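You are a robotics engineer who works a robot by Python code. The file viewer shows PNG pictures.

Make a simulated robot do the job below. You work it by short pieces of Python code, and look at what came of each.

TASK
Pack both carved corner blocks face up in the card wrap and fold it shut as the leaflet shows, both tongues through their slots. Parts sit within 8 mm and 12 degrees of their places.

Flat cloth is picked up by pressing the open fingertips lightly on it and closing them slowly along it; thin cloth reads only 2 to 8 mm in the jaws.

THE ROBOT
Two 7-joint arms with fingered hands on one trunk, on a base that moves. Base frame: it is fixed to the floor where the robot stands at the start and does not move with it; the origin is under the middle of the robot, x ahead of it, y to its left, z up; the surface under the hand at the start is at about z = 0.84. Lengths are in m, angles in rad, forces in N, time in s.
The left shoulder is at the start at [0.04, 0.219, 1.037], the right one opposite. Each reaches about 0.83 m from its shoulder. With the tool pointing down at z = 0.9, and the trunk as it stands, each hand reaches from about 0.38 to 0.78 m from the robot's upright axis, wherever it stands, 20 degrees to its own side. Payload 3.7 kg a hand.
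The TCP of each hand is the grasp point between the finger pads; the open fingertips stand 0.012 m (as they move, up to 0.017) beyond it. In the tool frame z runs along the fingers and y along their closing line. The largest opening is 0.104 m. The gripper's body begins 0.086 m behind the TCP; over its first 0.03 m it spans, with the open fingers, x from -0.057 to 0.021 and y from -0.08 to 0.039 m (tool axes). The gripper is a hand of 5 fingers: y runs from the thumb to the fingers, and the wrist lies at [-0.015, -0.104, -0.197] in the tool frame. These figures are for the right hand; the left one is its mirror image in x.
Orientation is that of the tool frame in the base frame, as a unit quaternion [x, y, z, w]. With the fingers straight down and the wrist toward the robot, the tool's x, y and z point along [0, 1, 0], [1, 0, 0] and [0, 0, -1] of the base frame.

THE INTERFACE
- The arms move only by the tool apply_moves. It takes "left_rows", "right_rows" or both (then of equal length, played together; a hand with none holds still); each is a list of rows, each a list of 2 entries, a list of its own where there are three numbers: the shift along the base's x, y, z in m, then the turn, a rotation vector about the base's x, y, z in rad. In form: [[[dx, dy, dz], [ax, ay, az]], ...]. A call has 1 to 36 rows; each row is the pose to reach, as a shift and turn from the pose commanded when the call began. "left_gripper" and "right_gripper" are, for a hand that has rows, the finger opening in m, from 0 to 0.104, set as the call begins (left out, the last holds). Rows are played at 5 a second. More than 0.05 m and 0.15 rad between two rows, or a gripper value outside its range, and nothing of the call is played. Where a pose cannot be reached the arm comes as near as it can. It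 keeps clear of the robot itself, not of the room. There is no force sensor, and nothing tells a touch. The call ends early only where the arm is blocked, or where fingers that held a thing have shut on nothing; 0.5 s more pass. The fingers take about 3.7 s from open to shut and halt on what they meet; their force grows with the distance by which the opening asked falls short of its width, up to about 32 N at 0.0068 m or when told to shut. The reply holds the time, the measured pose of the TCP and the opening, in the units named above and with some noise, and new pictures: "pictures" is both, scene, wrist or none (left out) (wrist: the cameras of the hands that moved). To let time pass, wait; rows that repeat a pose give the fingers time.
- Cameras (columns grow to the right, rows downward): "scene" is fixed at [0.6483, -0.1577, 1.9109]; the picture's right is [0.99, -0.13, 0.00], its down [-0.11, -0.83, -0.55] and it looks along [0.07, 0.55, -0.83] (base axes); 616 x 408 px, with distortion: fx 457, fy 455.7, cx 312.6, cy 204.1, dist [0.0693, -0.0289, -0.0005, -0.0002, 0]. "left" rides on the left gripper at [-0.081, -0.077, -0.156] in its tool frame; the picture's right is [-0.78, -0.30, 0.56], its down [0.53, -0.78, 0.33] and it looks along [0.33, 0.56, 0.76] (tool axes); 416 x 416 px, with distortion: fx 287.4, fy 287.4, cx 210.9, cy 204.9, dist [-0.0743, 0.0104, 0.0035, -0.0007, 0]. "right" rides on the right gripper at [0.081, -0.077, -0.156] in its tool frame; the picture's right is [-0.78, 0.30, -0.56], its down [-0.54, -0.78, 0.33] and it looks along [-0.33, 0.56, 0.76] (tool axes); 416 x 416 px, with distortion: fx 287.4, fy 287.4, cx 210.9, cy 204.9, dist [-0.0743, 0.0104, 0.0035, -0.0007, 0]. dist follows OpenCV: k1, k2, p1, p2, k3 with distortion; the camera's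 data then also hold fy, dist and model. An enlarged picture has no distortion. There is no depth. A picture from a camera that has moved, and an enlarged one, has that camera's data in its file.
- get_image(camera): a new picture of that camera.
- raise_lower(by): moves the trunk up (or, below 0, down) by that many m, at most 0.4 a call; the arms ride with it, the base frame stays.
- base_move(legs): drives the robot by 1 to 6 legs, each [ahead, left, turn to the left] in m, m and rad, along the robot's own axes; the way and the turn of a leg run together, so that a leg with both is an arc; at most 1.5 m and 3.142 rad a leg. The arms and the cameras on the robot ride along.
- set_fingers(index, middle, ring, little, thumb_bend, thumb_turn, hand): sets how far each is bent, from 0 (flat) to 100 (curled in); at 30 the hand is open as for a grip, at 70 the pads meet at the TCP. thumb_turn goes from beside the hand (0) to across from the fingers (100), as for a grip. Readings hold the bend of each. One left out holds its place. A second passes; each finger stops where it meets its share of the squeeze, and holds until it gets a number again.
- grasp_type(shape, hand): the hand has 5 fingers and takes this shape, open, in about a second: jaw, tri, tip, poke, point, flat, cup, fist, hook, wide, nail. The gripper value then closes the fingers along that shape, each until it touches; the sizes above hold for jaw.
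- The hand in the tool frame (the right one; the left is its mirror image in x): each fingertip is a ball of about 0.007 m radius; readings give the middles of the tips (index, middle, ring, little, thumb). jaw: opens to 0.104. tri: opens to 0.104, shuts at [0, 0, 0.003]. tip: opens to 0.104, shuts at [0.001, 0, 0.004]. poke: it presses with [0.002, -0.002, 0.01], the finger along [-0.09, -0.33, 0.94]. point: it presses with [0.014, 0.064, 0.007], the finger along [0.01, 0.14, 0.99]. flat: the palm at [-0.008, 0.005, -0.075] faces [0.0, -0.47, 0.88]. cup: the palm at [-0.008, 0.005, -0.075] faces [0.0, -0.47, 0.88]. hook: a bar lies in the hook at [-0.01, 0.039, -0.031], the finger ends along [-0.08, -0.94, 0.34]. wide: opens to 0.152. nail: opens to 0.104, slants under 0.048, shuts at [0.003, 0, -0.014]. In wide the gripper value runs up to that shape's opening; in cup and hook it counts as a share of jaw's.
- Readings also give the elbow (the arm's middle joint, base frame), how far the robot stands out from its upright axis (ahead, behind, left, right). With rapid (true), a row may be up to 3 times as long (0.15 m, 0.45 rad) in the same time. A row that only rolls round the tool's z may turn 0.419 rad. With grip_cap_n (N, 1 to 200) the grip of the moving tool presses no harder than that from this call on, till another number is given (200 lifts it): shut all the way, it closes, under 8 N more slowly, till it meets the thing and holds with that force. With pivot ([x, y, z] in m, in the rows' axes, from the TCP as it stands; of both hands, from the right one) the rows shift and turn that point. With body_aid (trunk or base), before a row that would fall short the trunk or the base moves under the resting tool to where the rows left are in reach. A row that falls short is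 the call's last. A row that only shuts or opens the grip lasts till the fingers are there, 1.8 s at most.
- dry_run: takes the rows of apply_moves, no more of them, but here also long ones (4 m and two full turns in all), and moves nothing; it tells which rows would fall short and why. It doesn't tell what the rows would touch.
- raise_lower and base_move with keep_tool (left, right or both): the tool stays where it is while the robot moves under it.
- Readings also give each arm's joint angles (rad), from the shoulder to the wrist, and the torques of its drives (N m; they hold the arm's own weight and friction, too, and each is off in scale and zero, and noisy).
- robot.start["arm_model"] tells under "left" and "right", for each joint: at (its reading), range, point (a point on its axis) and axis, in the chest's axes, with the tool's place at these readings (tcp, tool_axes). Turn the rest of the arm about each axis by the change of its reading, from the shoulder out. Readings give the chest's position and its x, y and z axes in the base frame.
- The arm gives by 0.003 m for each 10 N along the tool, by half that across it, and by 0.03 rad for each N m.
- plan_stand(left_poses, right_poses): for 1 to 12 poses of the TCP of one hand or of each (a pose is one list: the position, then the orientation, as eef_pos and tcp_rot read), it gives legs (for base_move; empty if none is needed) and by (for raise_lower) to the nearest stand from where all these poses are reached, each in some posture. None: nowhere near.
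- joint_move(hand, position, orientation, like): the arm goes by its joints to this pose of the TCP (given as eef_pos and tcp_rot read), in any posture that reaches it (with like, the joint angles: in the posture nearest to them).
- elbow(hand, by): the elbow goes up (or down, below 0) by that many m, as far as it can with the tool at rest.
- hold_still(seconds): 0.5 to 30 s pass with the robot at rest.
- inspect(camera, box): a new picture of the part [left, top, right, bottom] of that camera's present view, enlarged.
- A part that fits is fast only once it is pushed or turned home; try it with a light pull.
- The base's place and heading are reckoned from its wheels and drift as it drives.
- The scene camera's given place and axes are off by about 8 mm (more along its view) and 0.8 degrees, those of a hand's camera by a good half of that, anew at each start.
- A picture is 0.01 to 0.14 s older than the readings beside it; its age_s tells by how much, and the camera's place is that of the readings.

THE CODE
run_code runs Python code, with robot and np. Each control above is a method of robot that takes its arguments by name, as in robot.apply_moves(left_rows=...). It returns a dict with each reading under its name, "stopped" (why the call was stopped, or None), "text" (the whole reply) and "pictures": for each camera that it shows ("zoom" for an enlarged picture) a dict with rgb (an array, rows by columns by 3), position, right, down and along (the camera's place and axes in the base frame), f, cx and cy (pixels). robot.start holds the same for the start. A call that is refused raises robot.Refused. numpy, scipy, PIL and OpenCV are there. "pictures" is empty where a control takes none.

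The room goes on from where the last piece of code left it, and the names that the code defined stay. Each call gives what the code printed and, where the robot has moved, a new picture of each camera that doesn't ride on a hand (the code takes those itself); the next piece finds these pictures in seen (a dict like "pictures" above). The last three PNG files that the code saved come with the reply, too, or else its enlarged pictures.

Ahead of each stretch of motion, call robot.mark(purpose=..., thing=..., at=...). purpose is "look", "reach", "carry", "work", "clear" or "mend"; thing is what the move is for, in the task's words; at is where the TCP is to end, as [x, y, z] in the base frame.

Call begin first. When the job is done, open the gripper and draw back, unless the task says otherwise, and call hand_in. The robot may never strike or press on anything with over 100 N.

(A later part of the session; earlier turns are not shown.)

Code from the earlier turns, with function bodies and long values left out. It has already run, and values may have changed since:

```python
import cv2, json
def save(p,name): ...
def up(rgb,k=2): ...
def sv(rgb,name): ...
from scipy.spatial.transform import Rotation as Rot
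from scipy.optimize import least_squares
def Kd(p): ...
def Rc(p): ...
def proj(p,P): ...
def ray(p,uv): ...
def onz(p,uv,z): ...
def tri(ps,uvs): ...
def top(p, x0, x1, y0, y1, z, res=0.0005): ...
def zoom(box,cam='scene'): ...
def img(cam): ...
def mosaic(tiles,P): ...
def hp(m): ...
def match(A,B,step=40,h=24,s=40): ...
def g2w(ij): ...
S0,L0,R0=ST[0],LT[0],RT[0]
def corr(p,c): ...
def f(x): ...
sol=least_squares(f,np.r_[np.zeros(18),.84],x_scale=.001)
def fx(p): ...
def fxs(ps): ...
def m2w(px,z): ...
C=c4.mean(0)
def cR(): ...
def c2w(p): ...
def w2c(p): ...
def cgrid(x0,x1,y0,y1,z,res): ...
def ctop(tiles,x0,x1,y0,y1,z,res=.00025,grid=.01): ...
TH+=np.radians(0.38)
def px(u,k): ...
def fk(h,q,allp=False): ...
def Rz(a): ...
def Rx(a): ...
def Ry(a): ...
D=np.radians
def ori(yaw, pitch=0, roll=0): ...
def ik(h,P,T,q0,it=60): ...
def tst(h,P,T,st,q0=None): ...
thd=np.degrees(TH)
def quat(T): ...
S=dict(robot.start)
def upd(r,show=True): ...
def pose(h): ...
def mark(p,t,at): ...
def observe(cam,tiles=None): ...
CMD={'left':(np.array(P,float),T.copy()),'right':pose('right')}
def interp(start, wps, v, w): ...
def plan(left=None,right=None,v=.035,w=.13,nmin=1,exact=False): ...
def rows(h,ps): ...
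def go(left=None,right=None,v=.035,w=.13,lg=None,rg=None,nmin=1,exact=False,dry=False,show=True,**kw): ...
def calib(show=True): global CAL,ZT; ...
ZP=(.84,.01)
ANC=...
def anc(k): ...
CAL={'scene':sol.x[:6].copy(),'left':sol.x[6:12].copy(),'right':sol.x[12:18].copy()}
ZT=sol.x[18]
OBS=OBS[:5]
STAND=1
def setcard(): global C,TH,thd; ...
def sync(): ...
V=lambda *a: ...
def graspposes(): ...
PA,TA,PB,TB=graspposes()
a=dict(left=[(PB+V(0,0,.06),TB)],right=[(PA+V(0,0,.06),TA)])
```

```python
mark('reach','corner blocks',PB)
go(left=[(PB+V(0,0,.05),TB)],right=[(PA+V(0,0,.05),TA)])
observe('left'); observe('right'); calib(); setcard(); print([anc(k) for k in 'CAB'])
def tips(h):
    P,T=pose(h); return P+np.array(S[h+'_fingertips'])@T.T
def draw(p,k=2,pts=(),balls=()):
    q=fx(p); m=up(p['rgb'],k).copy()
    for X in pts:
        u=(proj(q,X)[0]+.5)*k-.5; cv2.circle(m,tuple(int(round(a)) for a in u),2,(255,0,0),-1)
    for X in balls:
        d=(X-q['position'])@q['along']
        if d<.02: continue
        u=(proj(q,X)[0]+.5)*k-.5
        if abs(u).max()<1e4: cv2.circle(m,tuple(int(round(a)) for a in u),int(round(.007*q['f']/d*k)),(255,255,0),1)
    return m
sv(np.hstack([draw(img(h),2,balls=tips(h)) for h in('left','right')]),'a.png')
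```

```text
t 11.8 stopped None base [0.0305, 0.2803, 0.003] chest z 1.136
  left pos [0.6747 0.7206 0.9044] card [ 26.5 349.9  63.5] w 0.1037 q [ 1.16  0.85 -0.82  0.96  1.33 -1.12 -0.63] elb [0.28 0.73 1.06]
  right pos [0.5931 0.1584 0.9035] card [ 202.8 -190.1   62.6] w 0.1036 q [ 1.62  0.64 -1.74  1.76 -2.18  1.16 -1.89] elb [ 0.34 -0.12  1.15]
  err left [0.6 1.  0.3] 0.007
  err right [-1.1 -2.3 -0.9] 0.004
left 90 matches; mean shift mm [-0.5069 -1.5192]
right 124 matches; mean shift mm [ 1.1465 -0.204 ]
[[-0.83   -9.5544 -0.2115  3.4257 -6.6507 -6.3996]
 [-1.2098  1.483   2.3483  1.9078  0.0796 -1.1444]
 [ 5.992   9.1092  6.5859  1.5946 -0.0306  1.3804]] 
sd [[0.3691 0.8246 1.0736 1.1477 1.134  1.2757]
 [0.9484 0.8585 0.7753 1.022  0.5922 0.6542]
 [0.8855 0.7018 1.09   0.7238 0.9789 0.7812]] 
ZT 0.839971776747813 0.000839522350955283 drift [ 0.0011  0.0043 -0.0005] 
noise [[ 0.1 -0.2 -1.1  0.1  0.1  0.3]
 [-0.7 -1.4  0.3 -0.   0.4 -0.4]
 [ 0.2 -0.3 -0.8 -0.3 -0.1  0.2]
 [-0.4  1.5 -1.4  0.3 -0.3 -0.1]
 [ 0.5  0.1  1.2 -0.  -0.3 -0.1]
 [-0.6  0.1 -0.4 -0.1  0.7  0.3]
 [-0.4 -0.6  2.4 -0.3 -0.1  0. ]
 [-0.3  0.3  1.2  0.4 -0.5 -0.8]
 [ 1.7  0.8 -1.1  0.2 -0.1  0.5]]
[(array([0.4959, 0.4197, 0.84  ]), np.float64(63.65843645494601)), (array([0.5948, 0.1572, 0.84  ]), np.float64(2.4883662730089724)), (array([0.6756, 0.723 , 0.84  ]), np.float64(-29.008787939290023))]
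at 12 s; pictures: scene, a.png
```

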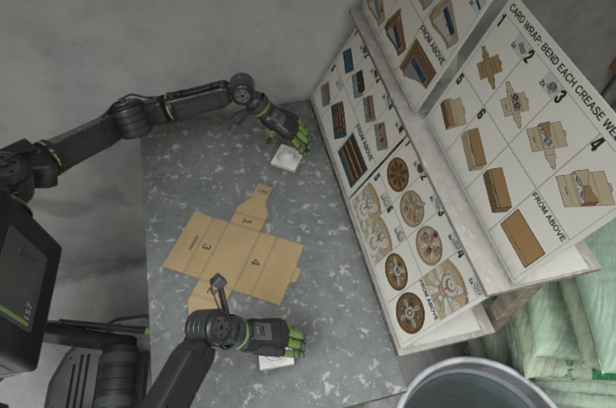

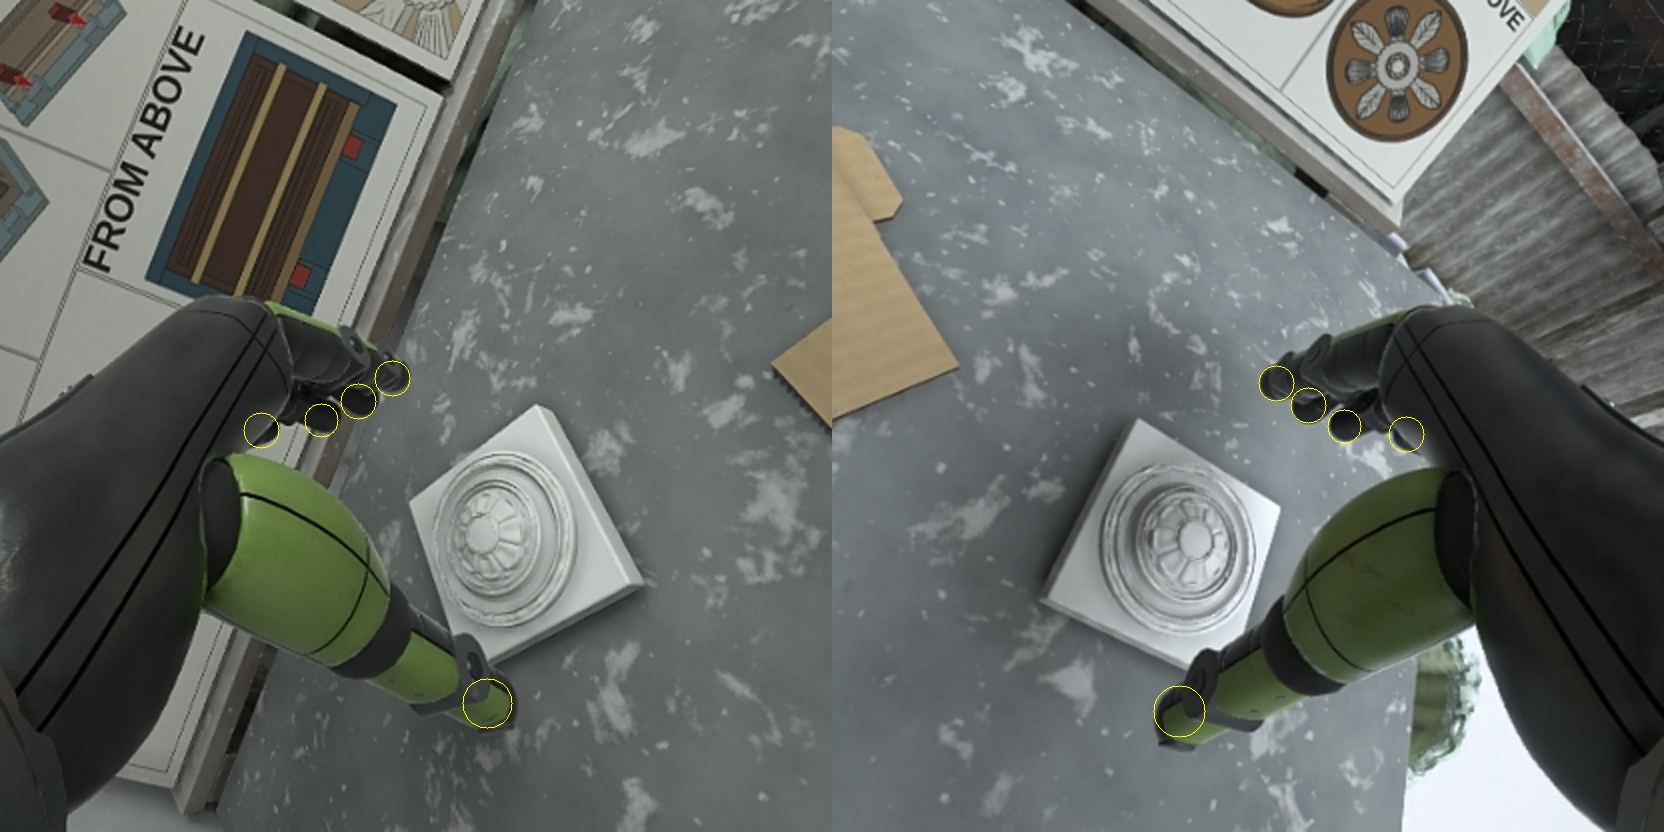

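```python
PA,TA,PB,TB=graspposes()
go(left=[(PB+V(0,0,.001),TB)],right=[(PA+V(0,0,.001),TA)],v=.012,lg=.09,rg=.09)
for h in CMD: print(np.round((tips(h)[:,2]-ZT)*1000,1),S[h+'_fingertips'])
sv(np.hstack([draw(img(h),2,balls=tips(h)) for h in('left','right')]),'a.png')
```

```text
t 13.4 stopped None base [0.0305, 0.2803, 0.003] chest z 1.1378
  left pos [0.674  0.7218 0.855 ] card [ 25.6 349.7  15. ] w 0.0891 q [ 1.08  0.83 -0.84  0.92  1.36 -1.01 -0.68] elb [0.28 0.72 1.04]
  right pos [0.5927 0.1586 0.855 ] card [ 202.7 -191.    15. ] w 0.0903 q [ 1.52  0.62 -1.78  1.73 -2.28  1.09 -1.84] elb [ 0.35 -0.11  1.12]
  err left [-0.6  0.5  0.8] 0.007
  err right [-1.9 -2.6  0.5] 0.005
[10.4 13.3 18.7 39.1 11.7] [[-0.0056, 0.0515, 0.0041], [0.011, 0.052, 0.0038], [0.0264, 0.0527, 0.0008], [0.0425, 0.0527, -0.0173], [0.0003, -0.0532, 0.0031]]
[10.5 11.4 15.3 31.  12.3] [[0.0055, 0.0515, 0.0043], [-0.0111, 0.0525, 0.0034], [-0.0269, 0.0533, -0.0005], [-0.0428, 0.0532, -0.0161], [-0.0002, -0.0525, 0.003]]
at 13 s; pictures: scene, a.png
```

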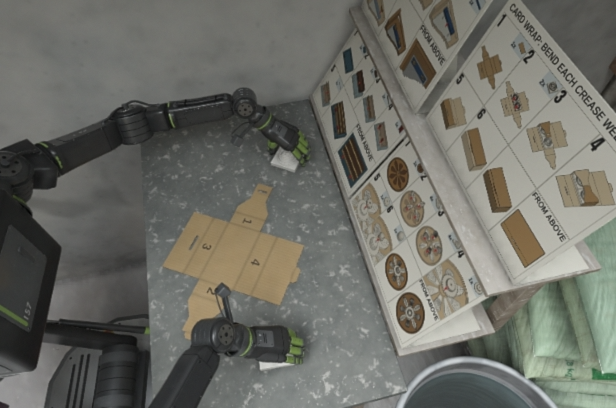

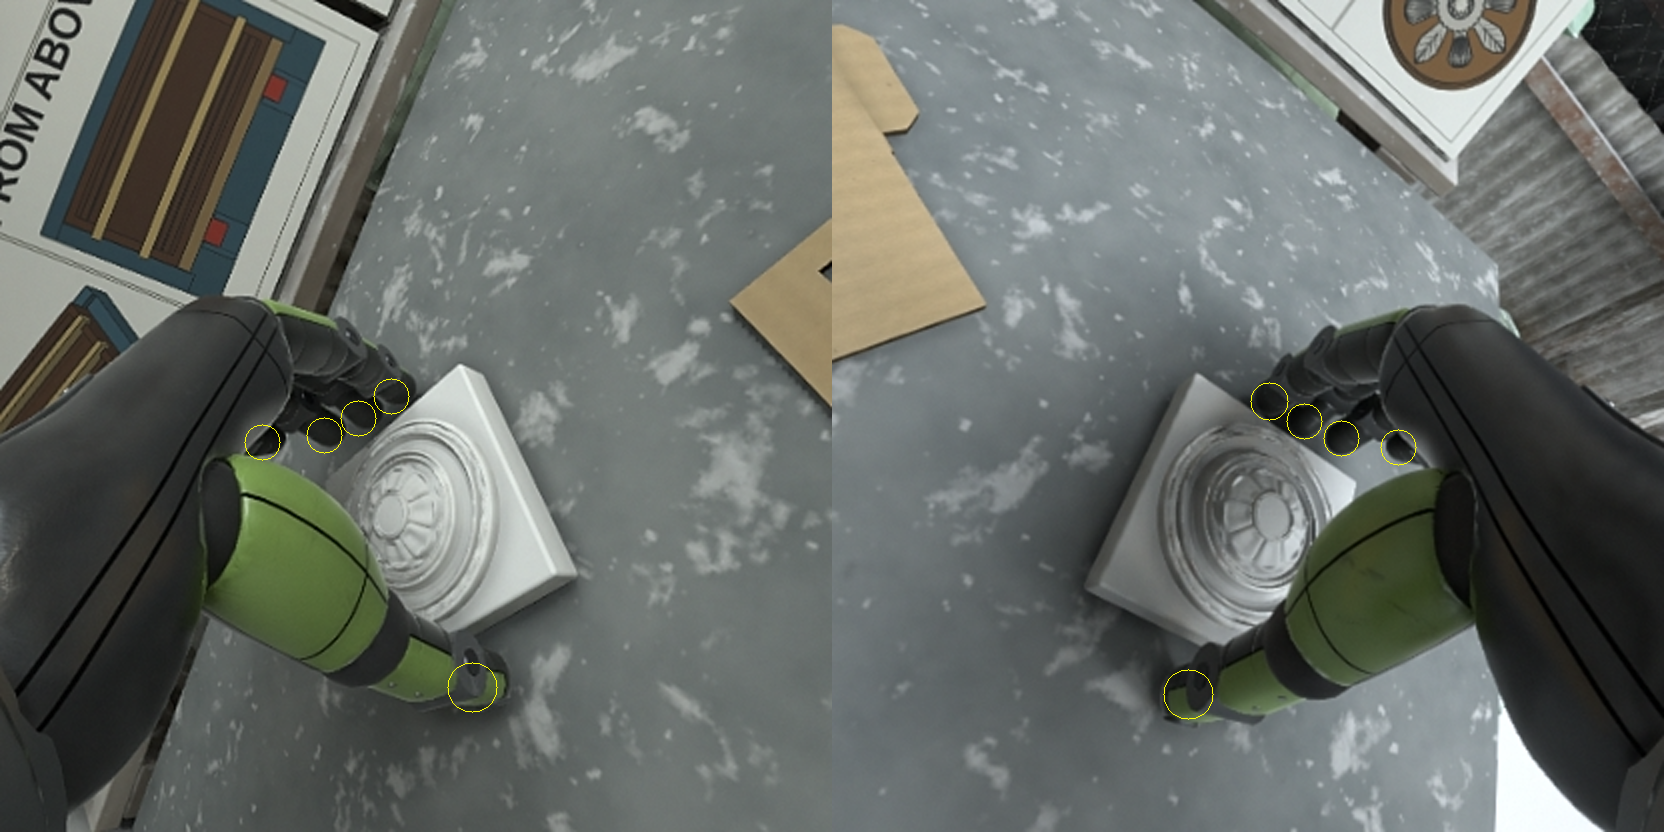

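```python
def trim(h,k=.7):
    P,T=pose(h); P0,T0=CMD[h]; CMD[h]=(P0+k*(P-P0),Rot.from_rotvec(k*Rot.from_matrix(T@T0.T).as_rotvec()).as_matrix()@T0)
trim('left');trim('right')
observe('left'); observe('right')
go(left=[(PB-V(0,0,.0008),TB)]*5,right=[(PA-V(0,0,.0008),TA)]*5,exact=True,lg=0,rg=0,grip_cap_n=12)
for h in CMD: print(np.round((tips(h)[:,2]-ZT)*1000,1),S[h+'_fingertips'])
sv(np.hstack([draw(img(h),2,balls=tips(h)) for h in('left','right')]),'a.png')
```

```text
left 69 matches; mean shift mm [0.9867 1.0806]
right 105 matches; mean shift mm [-0.5749  0.0857]
t 14.8 stopped None base [0.0304, 0.2803, 0.003] chest z 1.1379
  left pos [0.6721 0.7206 0.8523] card [ 24.4 347.8  12.3] w 0.0753 q [ 1.08  0.82 -0.84  0.9   1.36 -1.02 -0.69] elb [0.28 0.72 1.04]
  right pos [0.5938 0.1615 0.8524] card [ 202.4 -188.    12.4] w 0.0741 q [ 1.52  0.62 -1.78  1.72 -2.29  1.09 -1.83] elb [ 0.34 -0.11  1.12]
  err left [-2.5 -0.7 -0.1] 0.007
  err right [-0.8  0.3 -0.3] 0.005
[ 7.3  9.4 16.4 30.2  8.9] [[-0.0061, 0.0442, 0.004], [0.0106, 0.0438, 0.0045], [0.0274, 0.0432, 0.0], [0.0413, 0.0409, -0.0119], [-0.0005, -0.0441, 0.0035]]
[ 8.1  8.3 12.  25.5  9.6] [[0.006, 0.0416, 0.0042], [-0.0112, 0.0433, 0.0039], [-0.0266, 0.0416, 0.0002], [-0.0434, 0.0396, -0.0133], [-0.0002, -0.0463, 0.003]]
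at 15 s; pictures: scene, a.png
```

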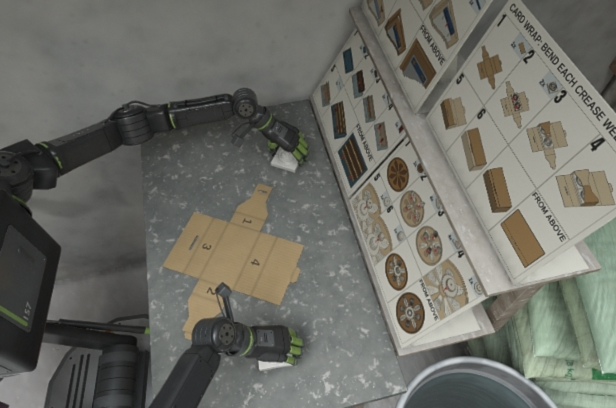

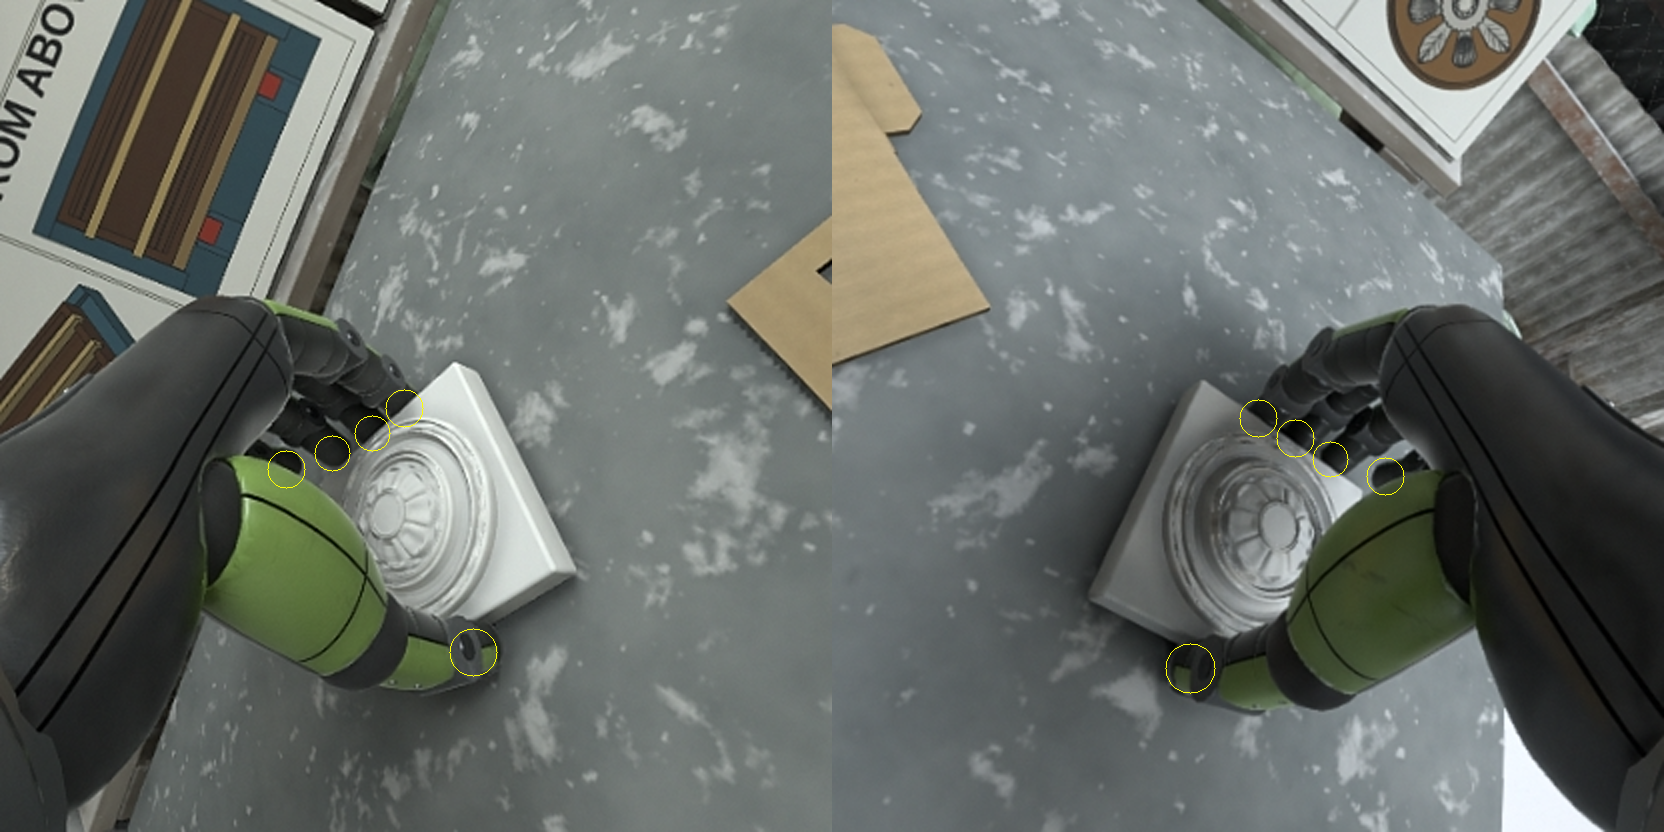

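```python
calib(False); setcard(); print(ZT,[anc(k) for k in 'CAB'])
INH={}
for h,k in(('left','B'),('right','A')):
    B,y=anc(k); P,T=pose(h); INH[h]=((P-B)@Rz(D(y)),Rz(D(y)).T@T); print(INH[h][0])
def blk(h,pc): return (c2w(pc)+cR()@INH[h][0],cR()@INH[h][1])
def up_(h,dz): return (CMD[h][0]+V(0,0,dz),CMD[h][1])
L=[up_('left',.03)+(.015,),blk('left',[0,.07,.04]),blk('left',[0,.0405,.015])+(.02,)]
R=[up_('right',.03)+(.015,),blk('right',[.03,-.2,.045])]
go(left=L,right=R,dry=True)
mark('carry','corner blocks',blk('left',[0,.0405,.003])[0])
go(left=L,right=R)
sq=np.array([[1,1],[1,-1],[-1,-1],[-1,1]])
def blkpts(h):
    P,T=pose(h); Rb=T@INH[h][1].T; B=P-Rb@INH[h][0]
    return [B+Rb@V(*(s*.038),z) for s in sq for z in (0,.014)]
sv(np.hstack([draw(img(h),2,pts=blkpts(h)+[c2w([s[0]*.045,s[1]*.0875,.003]) for s in sq]) for h in('left','right')]),'a.png')
```

```text
0.839152535652931 [(array([0.4955, 0.4196, 0.8392]), np.float64(63.689674196454725)), (array([0.5946, 0.157 , 0.8392]), np.float64(2.5211138587067157)), (array([0.6751, 0.7231, 0.8392]), np.float64(-28.973992135546037))]
[-0.0015 -0.0036  0.0131]
[-0.0006  0.0046  0.0132]
13 rows: every row is in reach
left fingertips at the last pose, as now bent (base frame): [[0.547, 0.429, 0.862], [0.554, 0.444, 0.864], [0.56, 0.459, 0.871], [0.564, 0.47, 0.885], [0.47, 0.472, 0.864]]
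right fingertips at the last pose, as now bent (base frame): [[0.475, 0.218, 0.893], [0.468, 0.202, 0.893], [0.46, 0.188, 0.897], [0.45, 0.175, 0.91], [0.393, 0.252, 0.895]]
t 18.2 stopped None base [0.0304, 0.2803, 0.003] chest z 1.1351
  left pos [0.5102 0.4526 0.8662] card [-1.5 36.1 27. ] w 0.0687 q [ 0.91  0.86 -1.01  2.1   0.74 -1.33  0.57] elb [0.26 0.73 1.01]
  right pos [0.435  0.2309 0.8975] card [  29.4 -196.    58.3] w 0.0737 q [ 1.64  0.32 -1.78  2.13 -2.1   1.8  -0.87] elb [ 0.38 -0.02  1.15]
  err left [-0.3 -0.7 -1.1] 0.007
  err right [-0.2 -0.5  0.1] 0.007
at 18 s; pictures: scene, a.png
```

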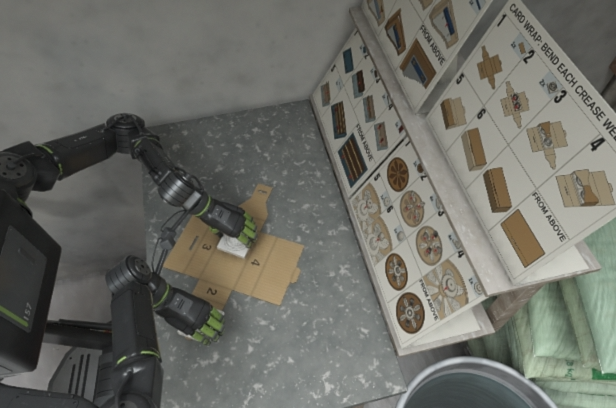

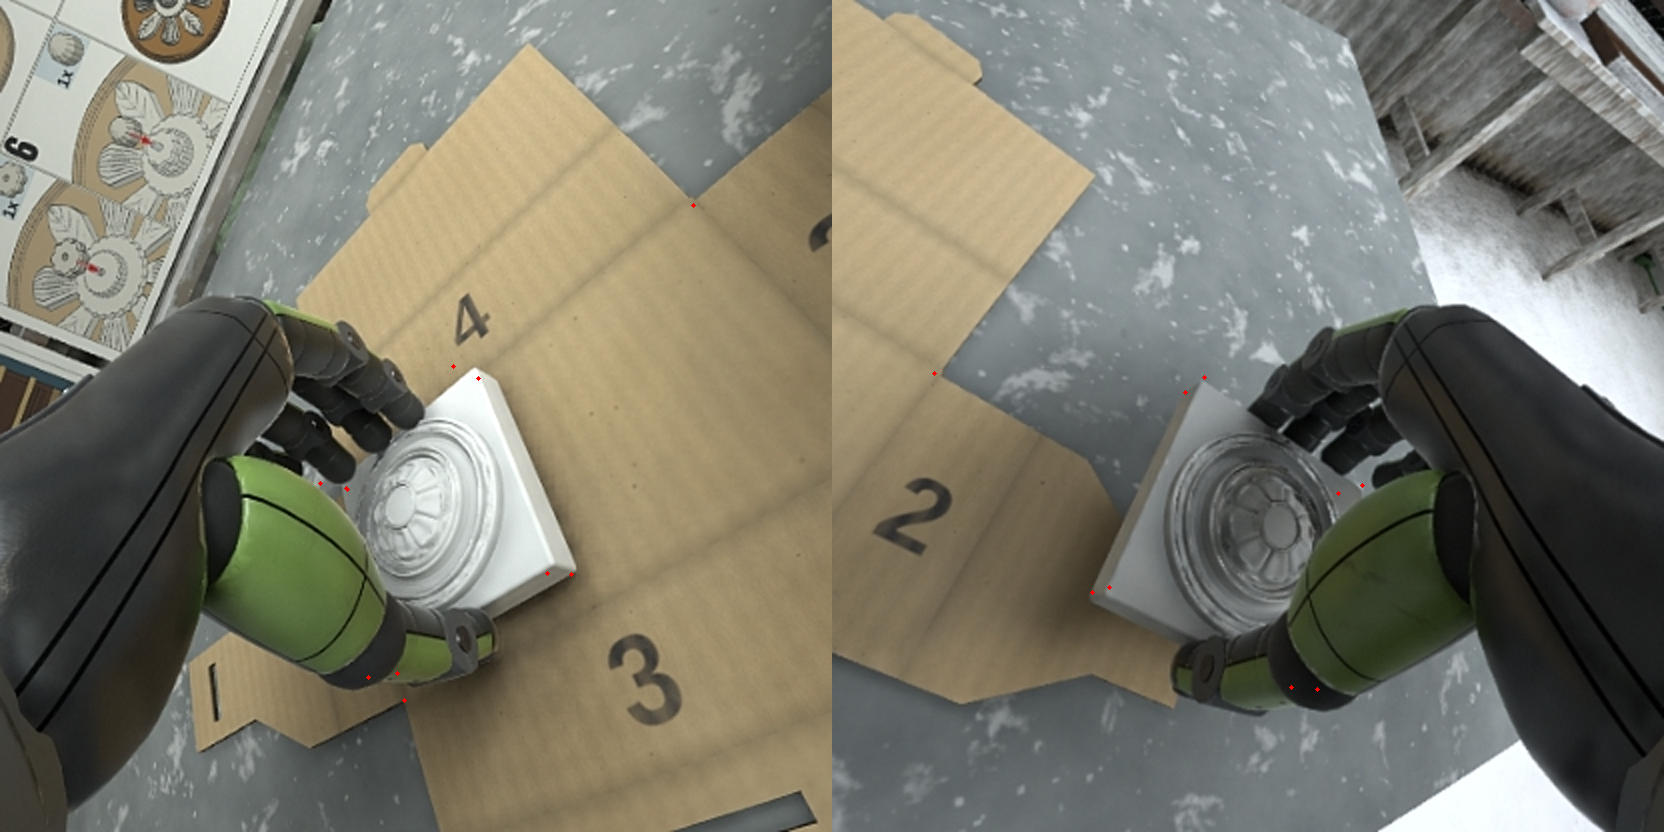

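```python
zl=zoom([150,170,300,330],'left'); zs=zoom([195,215,275,275])
sv(draw(zl,3,balls=tips('left')),'a.png'); sv(draw(zs,2,balls=tips('left')),'b.png'); print(w2c(tips('left'))*1000)
```

```text
[[ 39.4272  30.3101  22.5496]
 [ 38.9293  46.6881  24.5928]
 [ 33.6304  62.8813  31.2584]
 [ 37.3297  76.0503  43.9451]
 [-41.8722  36.8159  24.413 ]]
at 18 s; pictures: a.png, b.png
```

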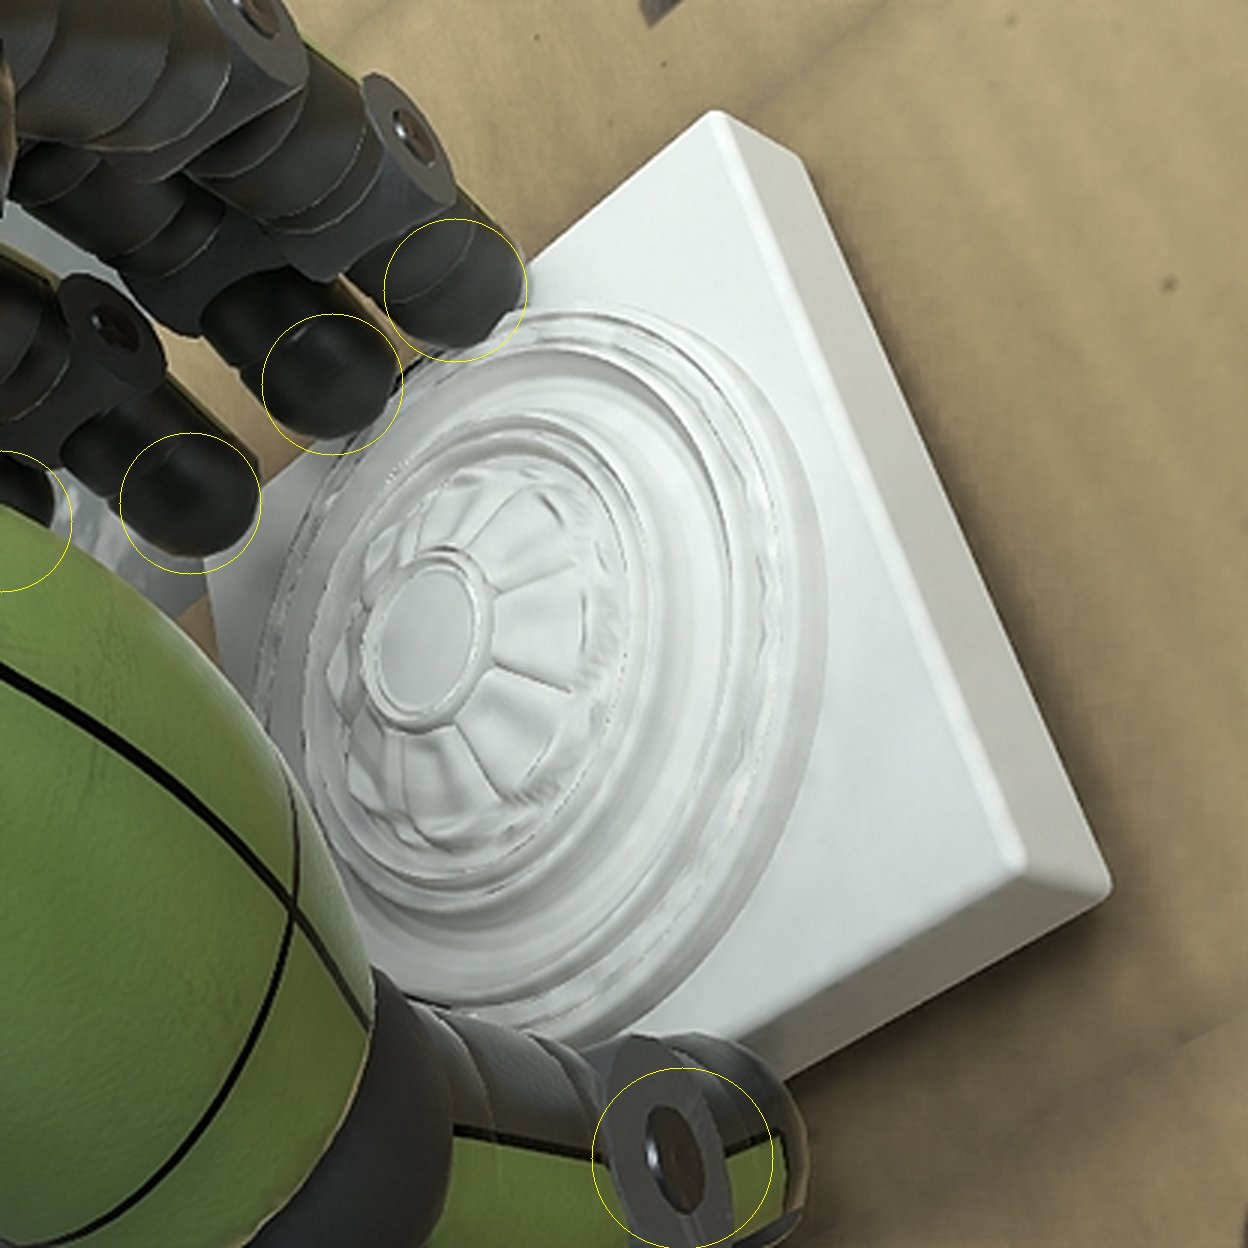

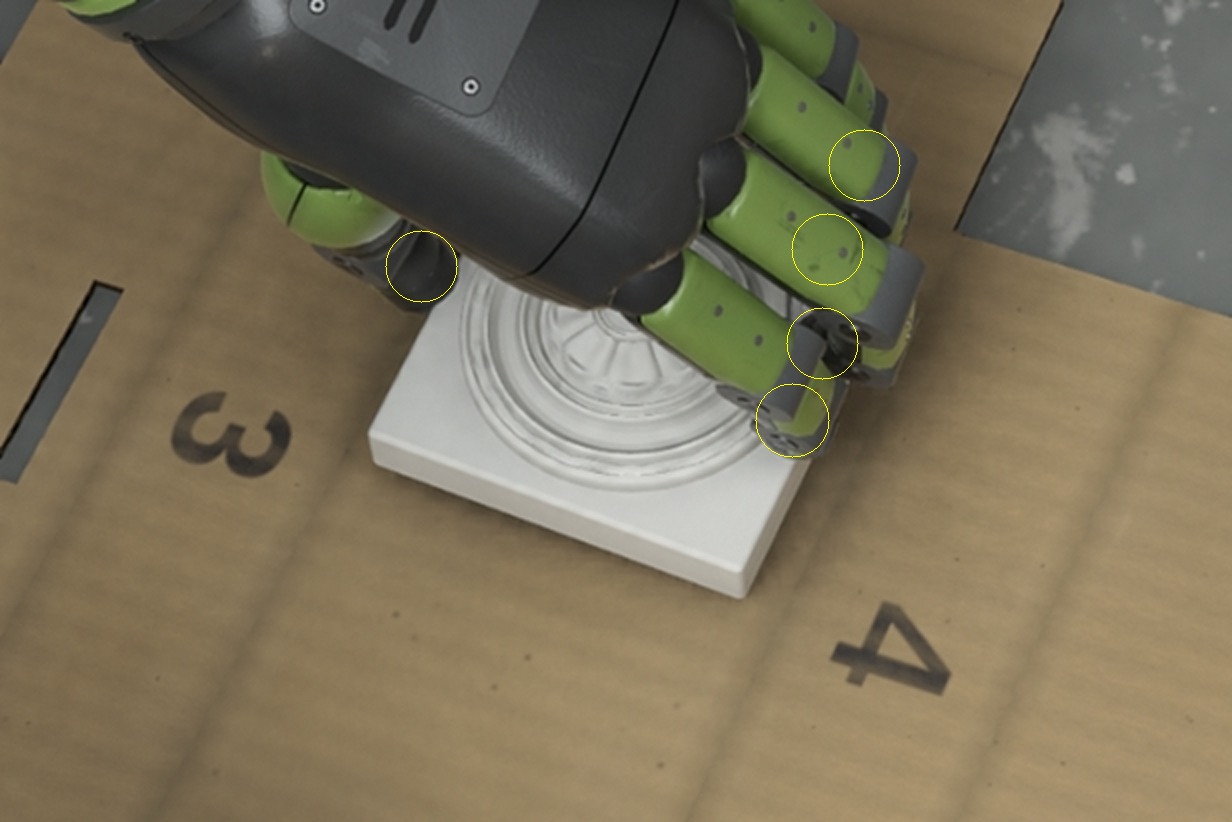

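```python
for a,b in [((714,108),(743,572)),((802,155),(742,599)),((1020,872),(368,434)),((1115,893),(373,463))]:
    X,e=tri([fx(zl),fx(zs)],[px(a,3),px(b,2)]); print(w2c(X)*1000,np.round(e,4))
print(w2c(onz(fx(zl),px([(430,640)],3),ZT+.034))*1000)
```

```text
[41.54    0.5967 15.468 ] [0.0001 0.0001]
[39.7168  0.0902  3.323 ] [0.0002 0.0002]
[-35.7452   0.7899  23.3489] [0.0002 0.0002]
[-36.9987   0.3982  11.1028] [0.0001 0.0001]
[[ 2.8642 37.34   34.    ]]
at 18 s; pictures: none, as the robot has not moved
```

```python
def about(ps,pc,Rcard):
    R=cR()@Rcard@cR().T; o=c2w(pc); return (o+R@(ps[0]-o),R@ps[1])
p1=about(CMD['left'],[.04,.04,.003],Ry(-D(5.5))); p1=(p1[0]+cR()@V(0,.0015,0),p1[1])
mark('carry','corner blocks',p1[0])
go(left=[p1],nmin=3)
mark('clear','corner blocks',p1[0])
go(left=[p1],lg=.098)
print(w2c(tips('left'))*1000)
sv(np.hstack([draw(img(h),2,pts=[c2w([s[0]*.045,s[1]*.0875,.003]) for s in sq]+[c2w([s[0]*.038,.041+s[1]*.038,.016]) for s in sq]) for h in('left','right')]),'a.png')
```

```text
t 19.2 stopped None base [0.0305, 0.2803, 0.003] chest z 1.1351
  left pos [0.5089 0.4531 0.8643] card [-2.9 36.  25.1] w 0.0673 q [ 0.84  0.91 -1.    2.15  0.65 -1.23  0.61] elb [0.24 0.74 1.  ]
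  right pos [0.4352 0.2308 0.8979] card [  29.6 -196.    58.7] w 0.0737 q [ 1.64  0.32 -1.78  2.13 -2.1   1.8  -0.87] elb [ 0.38 -0.02  1.15]
  err left [-0.3 -2.5  1.1] 0.004
t 20.6 stopped None base [0.0305, 0.2803, 0.003] chest z 1.1351
  left pos [0.5074 0.4545 0.8619] card [-4.8 36.6 22.7] w 0.0968 q [ 0.84  0.91 -1.    2.15  0.65 -1.23  0.61] elb [0.24 0.74 1.01]
  right pos [0.4352 0.231  0.8975] card [  29.5 -195.8   58.3] w 0.0734 q [ 1.64  0.32 -1.78  2.14 -2.1   1.8  -0.87] elb [ 0.38 -0.02  1.15]
  err left [-1.8 -1.1 -1.3] 0.007
[[ 51.4786  31.0642  22.5267]
 [ 50.9067  47.1976  25.5043]
 [ 51.7605  63.437   30.5523]
 [ 47.3774  75.93    51.6287]
 [-61.416   37.2179  15.615 ]]
at 21 s; pictures: scene, a.png
```

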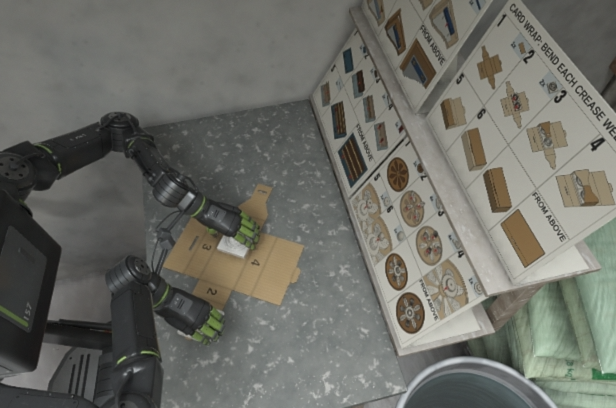

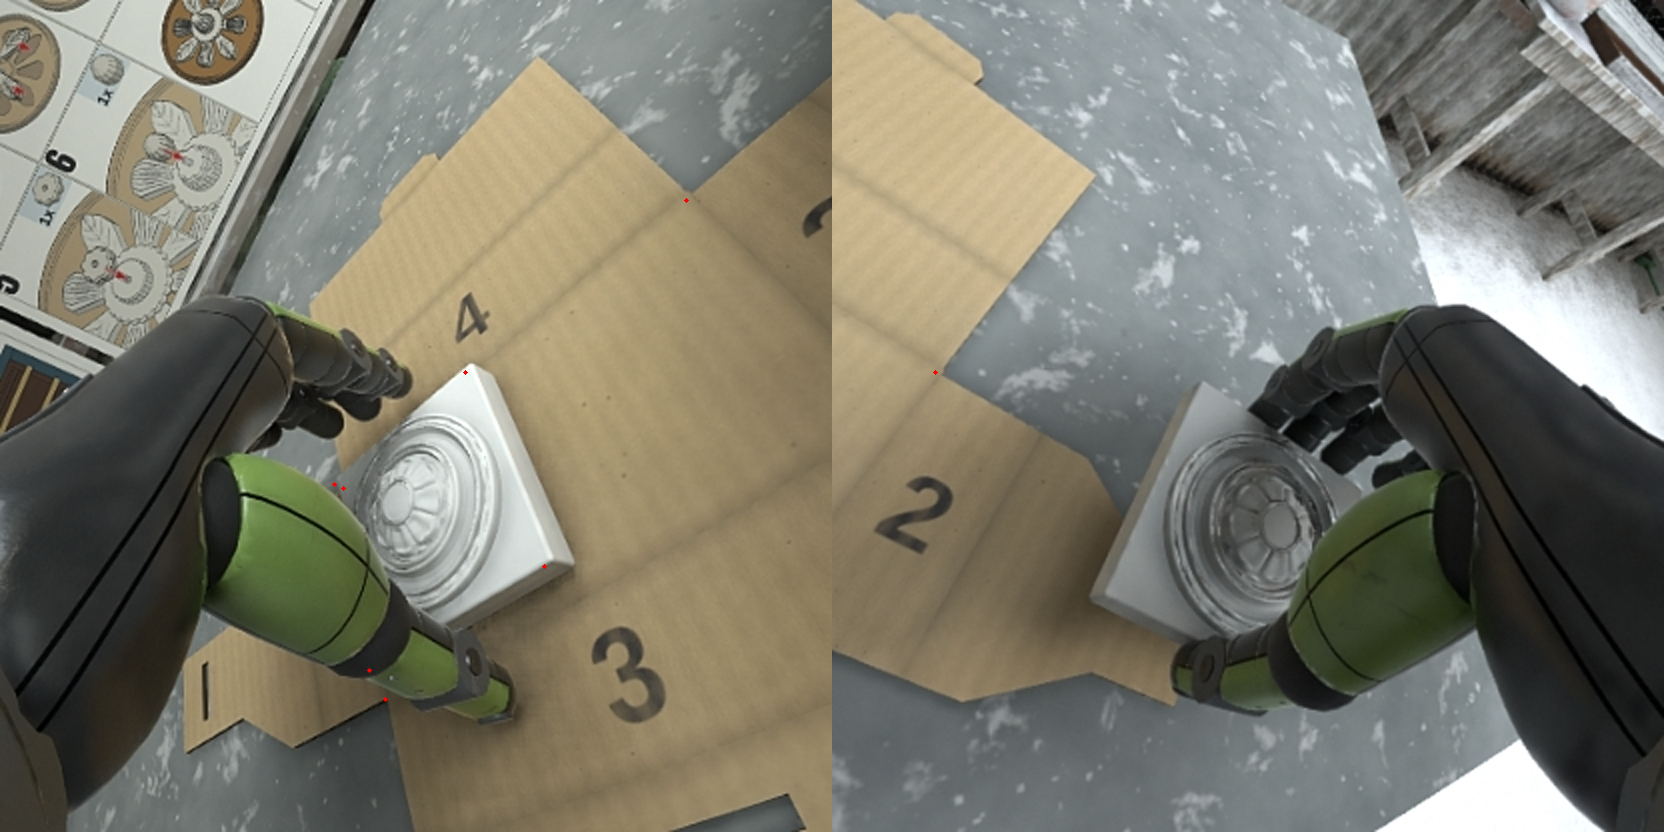

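```python
def co(yaw=0,pitch=0,roll=0): return ori(thd+yaw,pitch,roll)
def mm(*a): return c2w(np.array(a,float)/1000)
L=[up_('left',.035),(mm(0,150,60),co()),(mm(0,224,40),co())]
R=[blk('right',[0,-.06,.03]),blk('right',[0,-.044,.011])+(.015,)]
go(left=L,right=R,dry=True)
mark('carry','corner blocks',blk('right',[0,-.042,.003])[0])
go(left=L,right=R,v=.03)
zl=zoom([120,170,280,330],'right'); zs=zoom([185,215,275,305])
sv(draw(zl,3,balls=tips('right')),'a.png'); sv(draw(zs,2,balls=tips('right')),'b.png'); sv(draw(img('left'),2),'c.png')
```

```text
7 rows: every row is in reach
left fingertips at the last pose, as now bent (base frame): [[0.642, 0.59, 0.874], [0.649, 0.605, 0.874], [0.657, 0.619, 0.877], [0.662, 0.634, 0.896], [0.543, 0.645, 0.877]]
right fingertips at the last pose, as now bent (base frame): [[0.517, 0.371, 0.859], [0.51, 0.355, 0.859], [0.503, 0.341, 0.863], [0.492, 0.328, 0.876], [0.436, 0.405, 0.861]]
t 23.4 stopped None base [0.0305, 0.2803, 0.003] chest z 1.1362
  left pos [0.5946 0.6196 0.8785] card [  0.2 223.2  39.3] w 0.0968 q [ 0.96  1.03 -0.87  1.52  1.32 -1.07 -0.1 ] elb [0.23 0.76 1.04]
  right pos [0.4782 0.3843 0.8622] card [  0.1 -39.3  23. ] w 0.0734 q [ 1.45 -0.13 -1.69  1.52 -2.23  1.8  -1.03] elb [0.39 0.12 1.1 ]
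  err left [-0.2 -0.8 -0.7] 0.006
  err right [ 0.7 -0.2 -1.2] 0.007
at 23 s; pictures: scene, a.png, b.png, c.png
```

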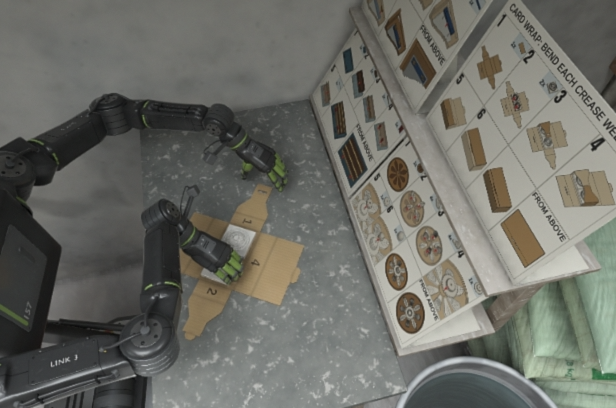

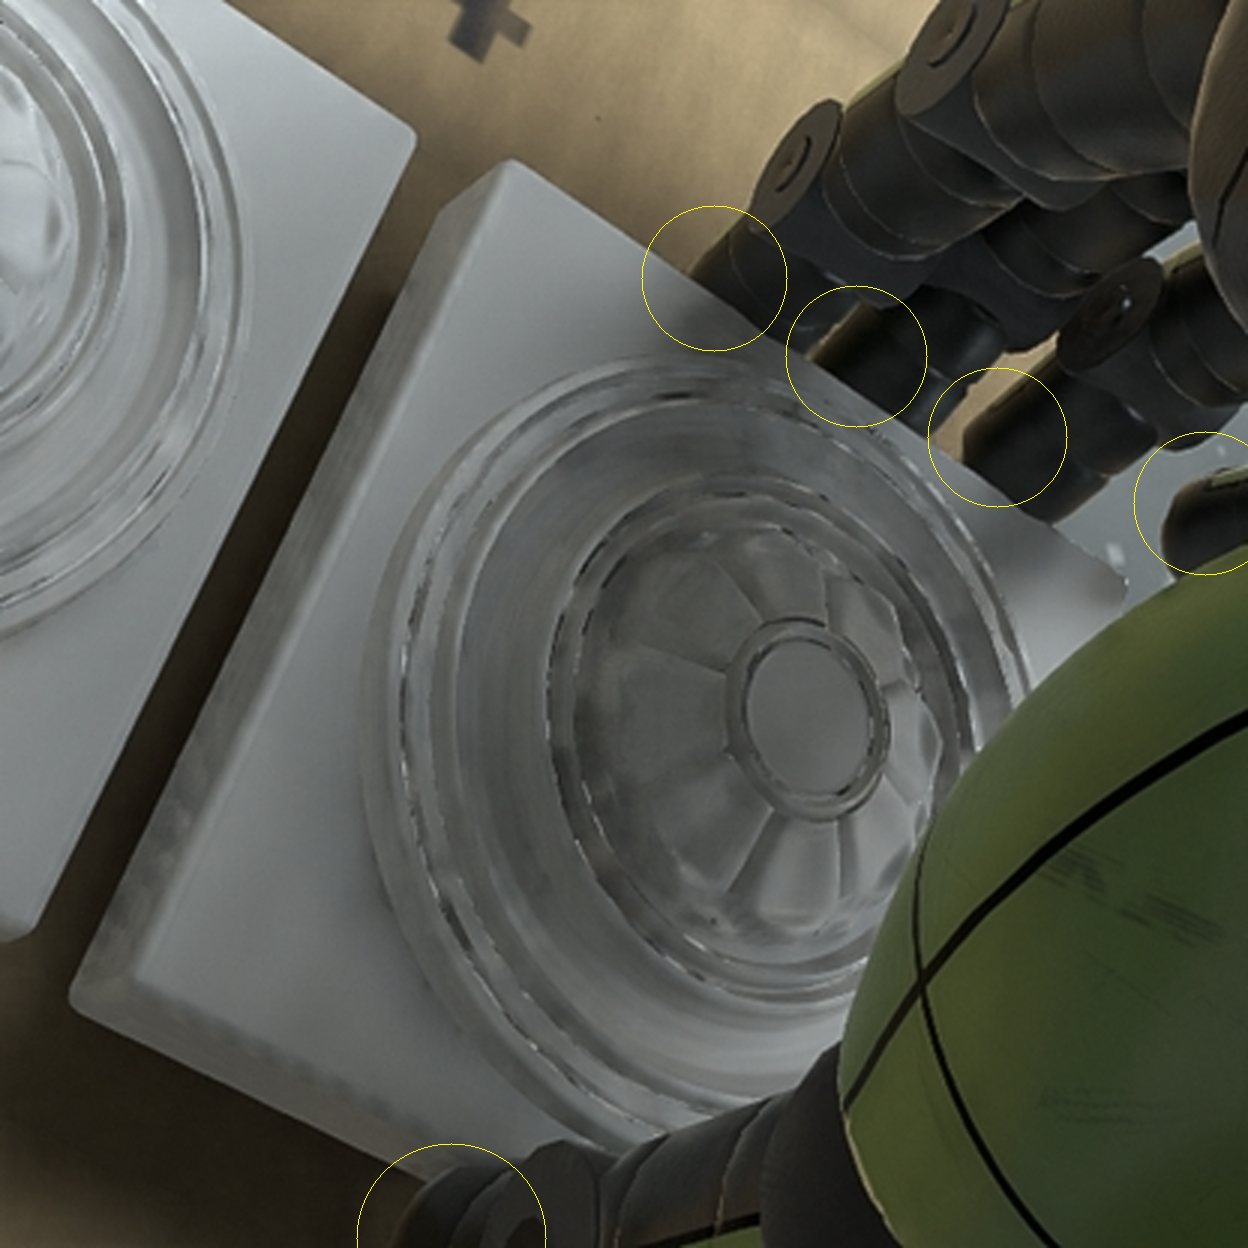

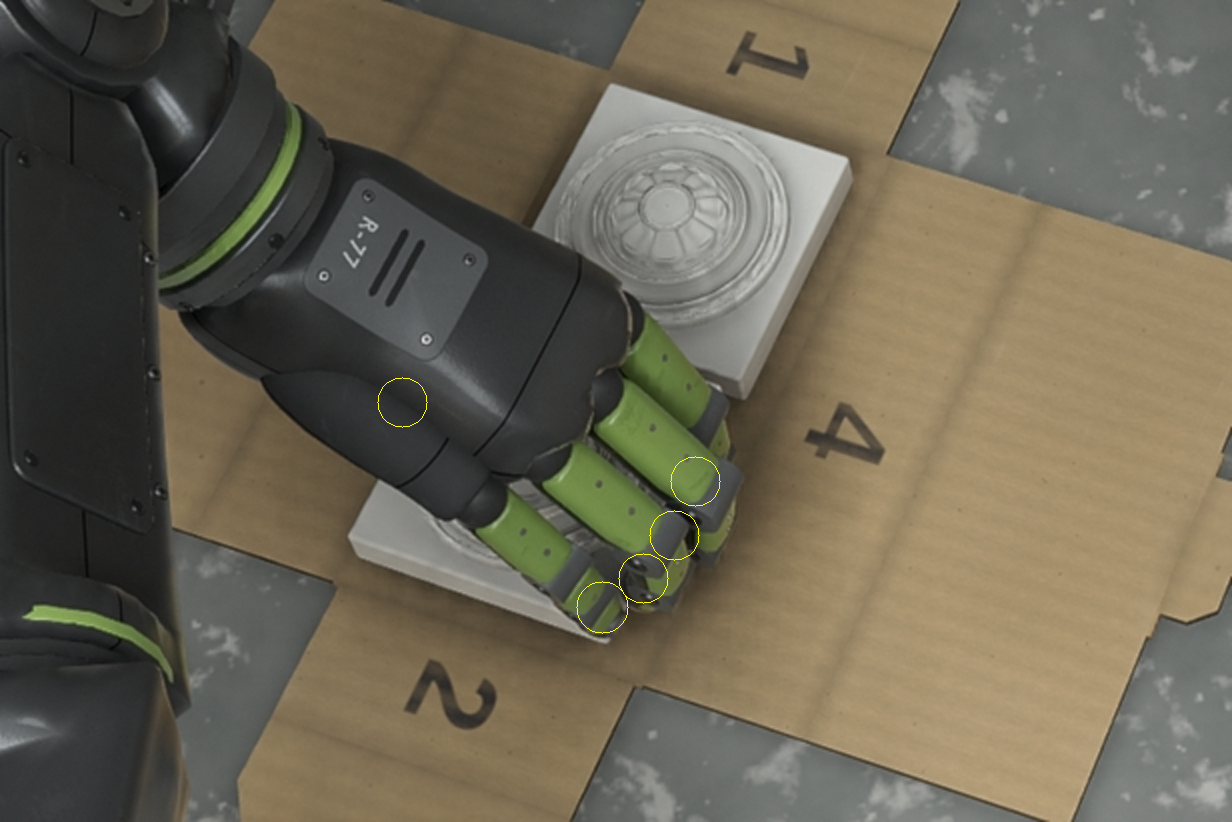

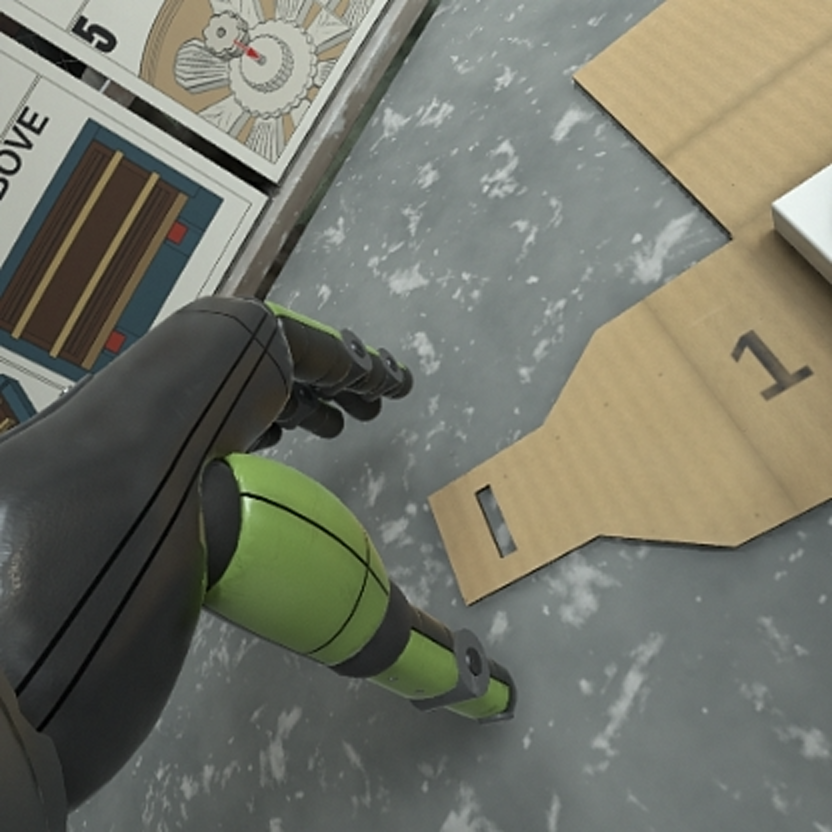

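```python
observe('left'); calib(False); setcard(); print(ZT)
def cz(p,uv,k,z): return np.round(w2c(onz(fx(p),px(uv,k),ZT+z/1000))*1000,1)
print('B',cz(zl,[(418,133),(30,945)],3,16),cz(zs,[(611,84),(850,158),(743,382)],2,16))
print('A',cz(zl,[(511,157),(135,980),(1132,580)],3,23),cz(zs,[(348,537)],2,23))
print('card',cz(zs,[(888,154),(640,687),(336,582),(612,68)],2,3))
sv(draw(img('right'),2),'c.png')
```

```text
left 90 matches; mean shift mm [-0.0196  0.1168]
0.8387246572319002
B [[ 38.5  -2.   16. ]
 [-39.4  -1.9  16. ]] [[-36.6  77.6  16. ]
 [ 40.7  77.6  16. ]
 [ 41.    0.1  16. ]]
A [[ 37.   -8.9  23. ]
 [-40.1  -8.   23. ]
 [ 36.2 -86.8  23. ]] [[-40.3 -82.5  23. ]]
card [[ 46.5  89.    3. ]
 [ 48.3 -89.5   3. ]
 [-45.5 -89.1   3. ]
 [-44.   89.2   3. ]]
at 23 s; pictures: c.png
```

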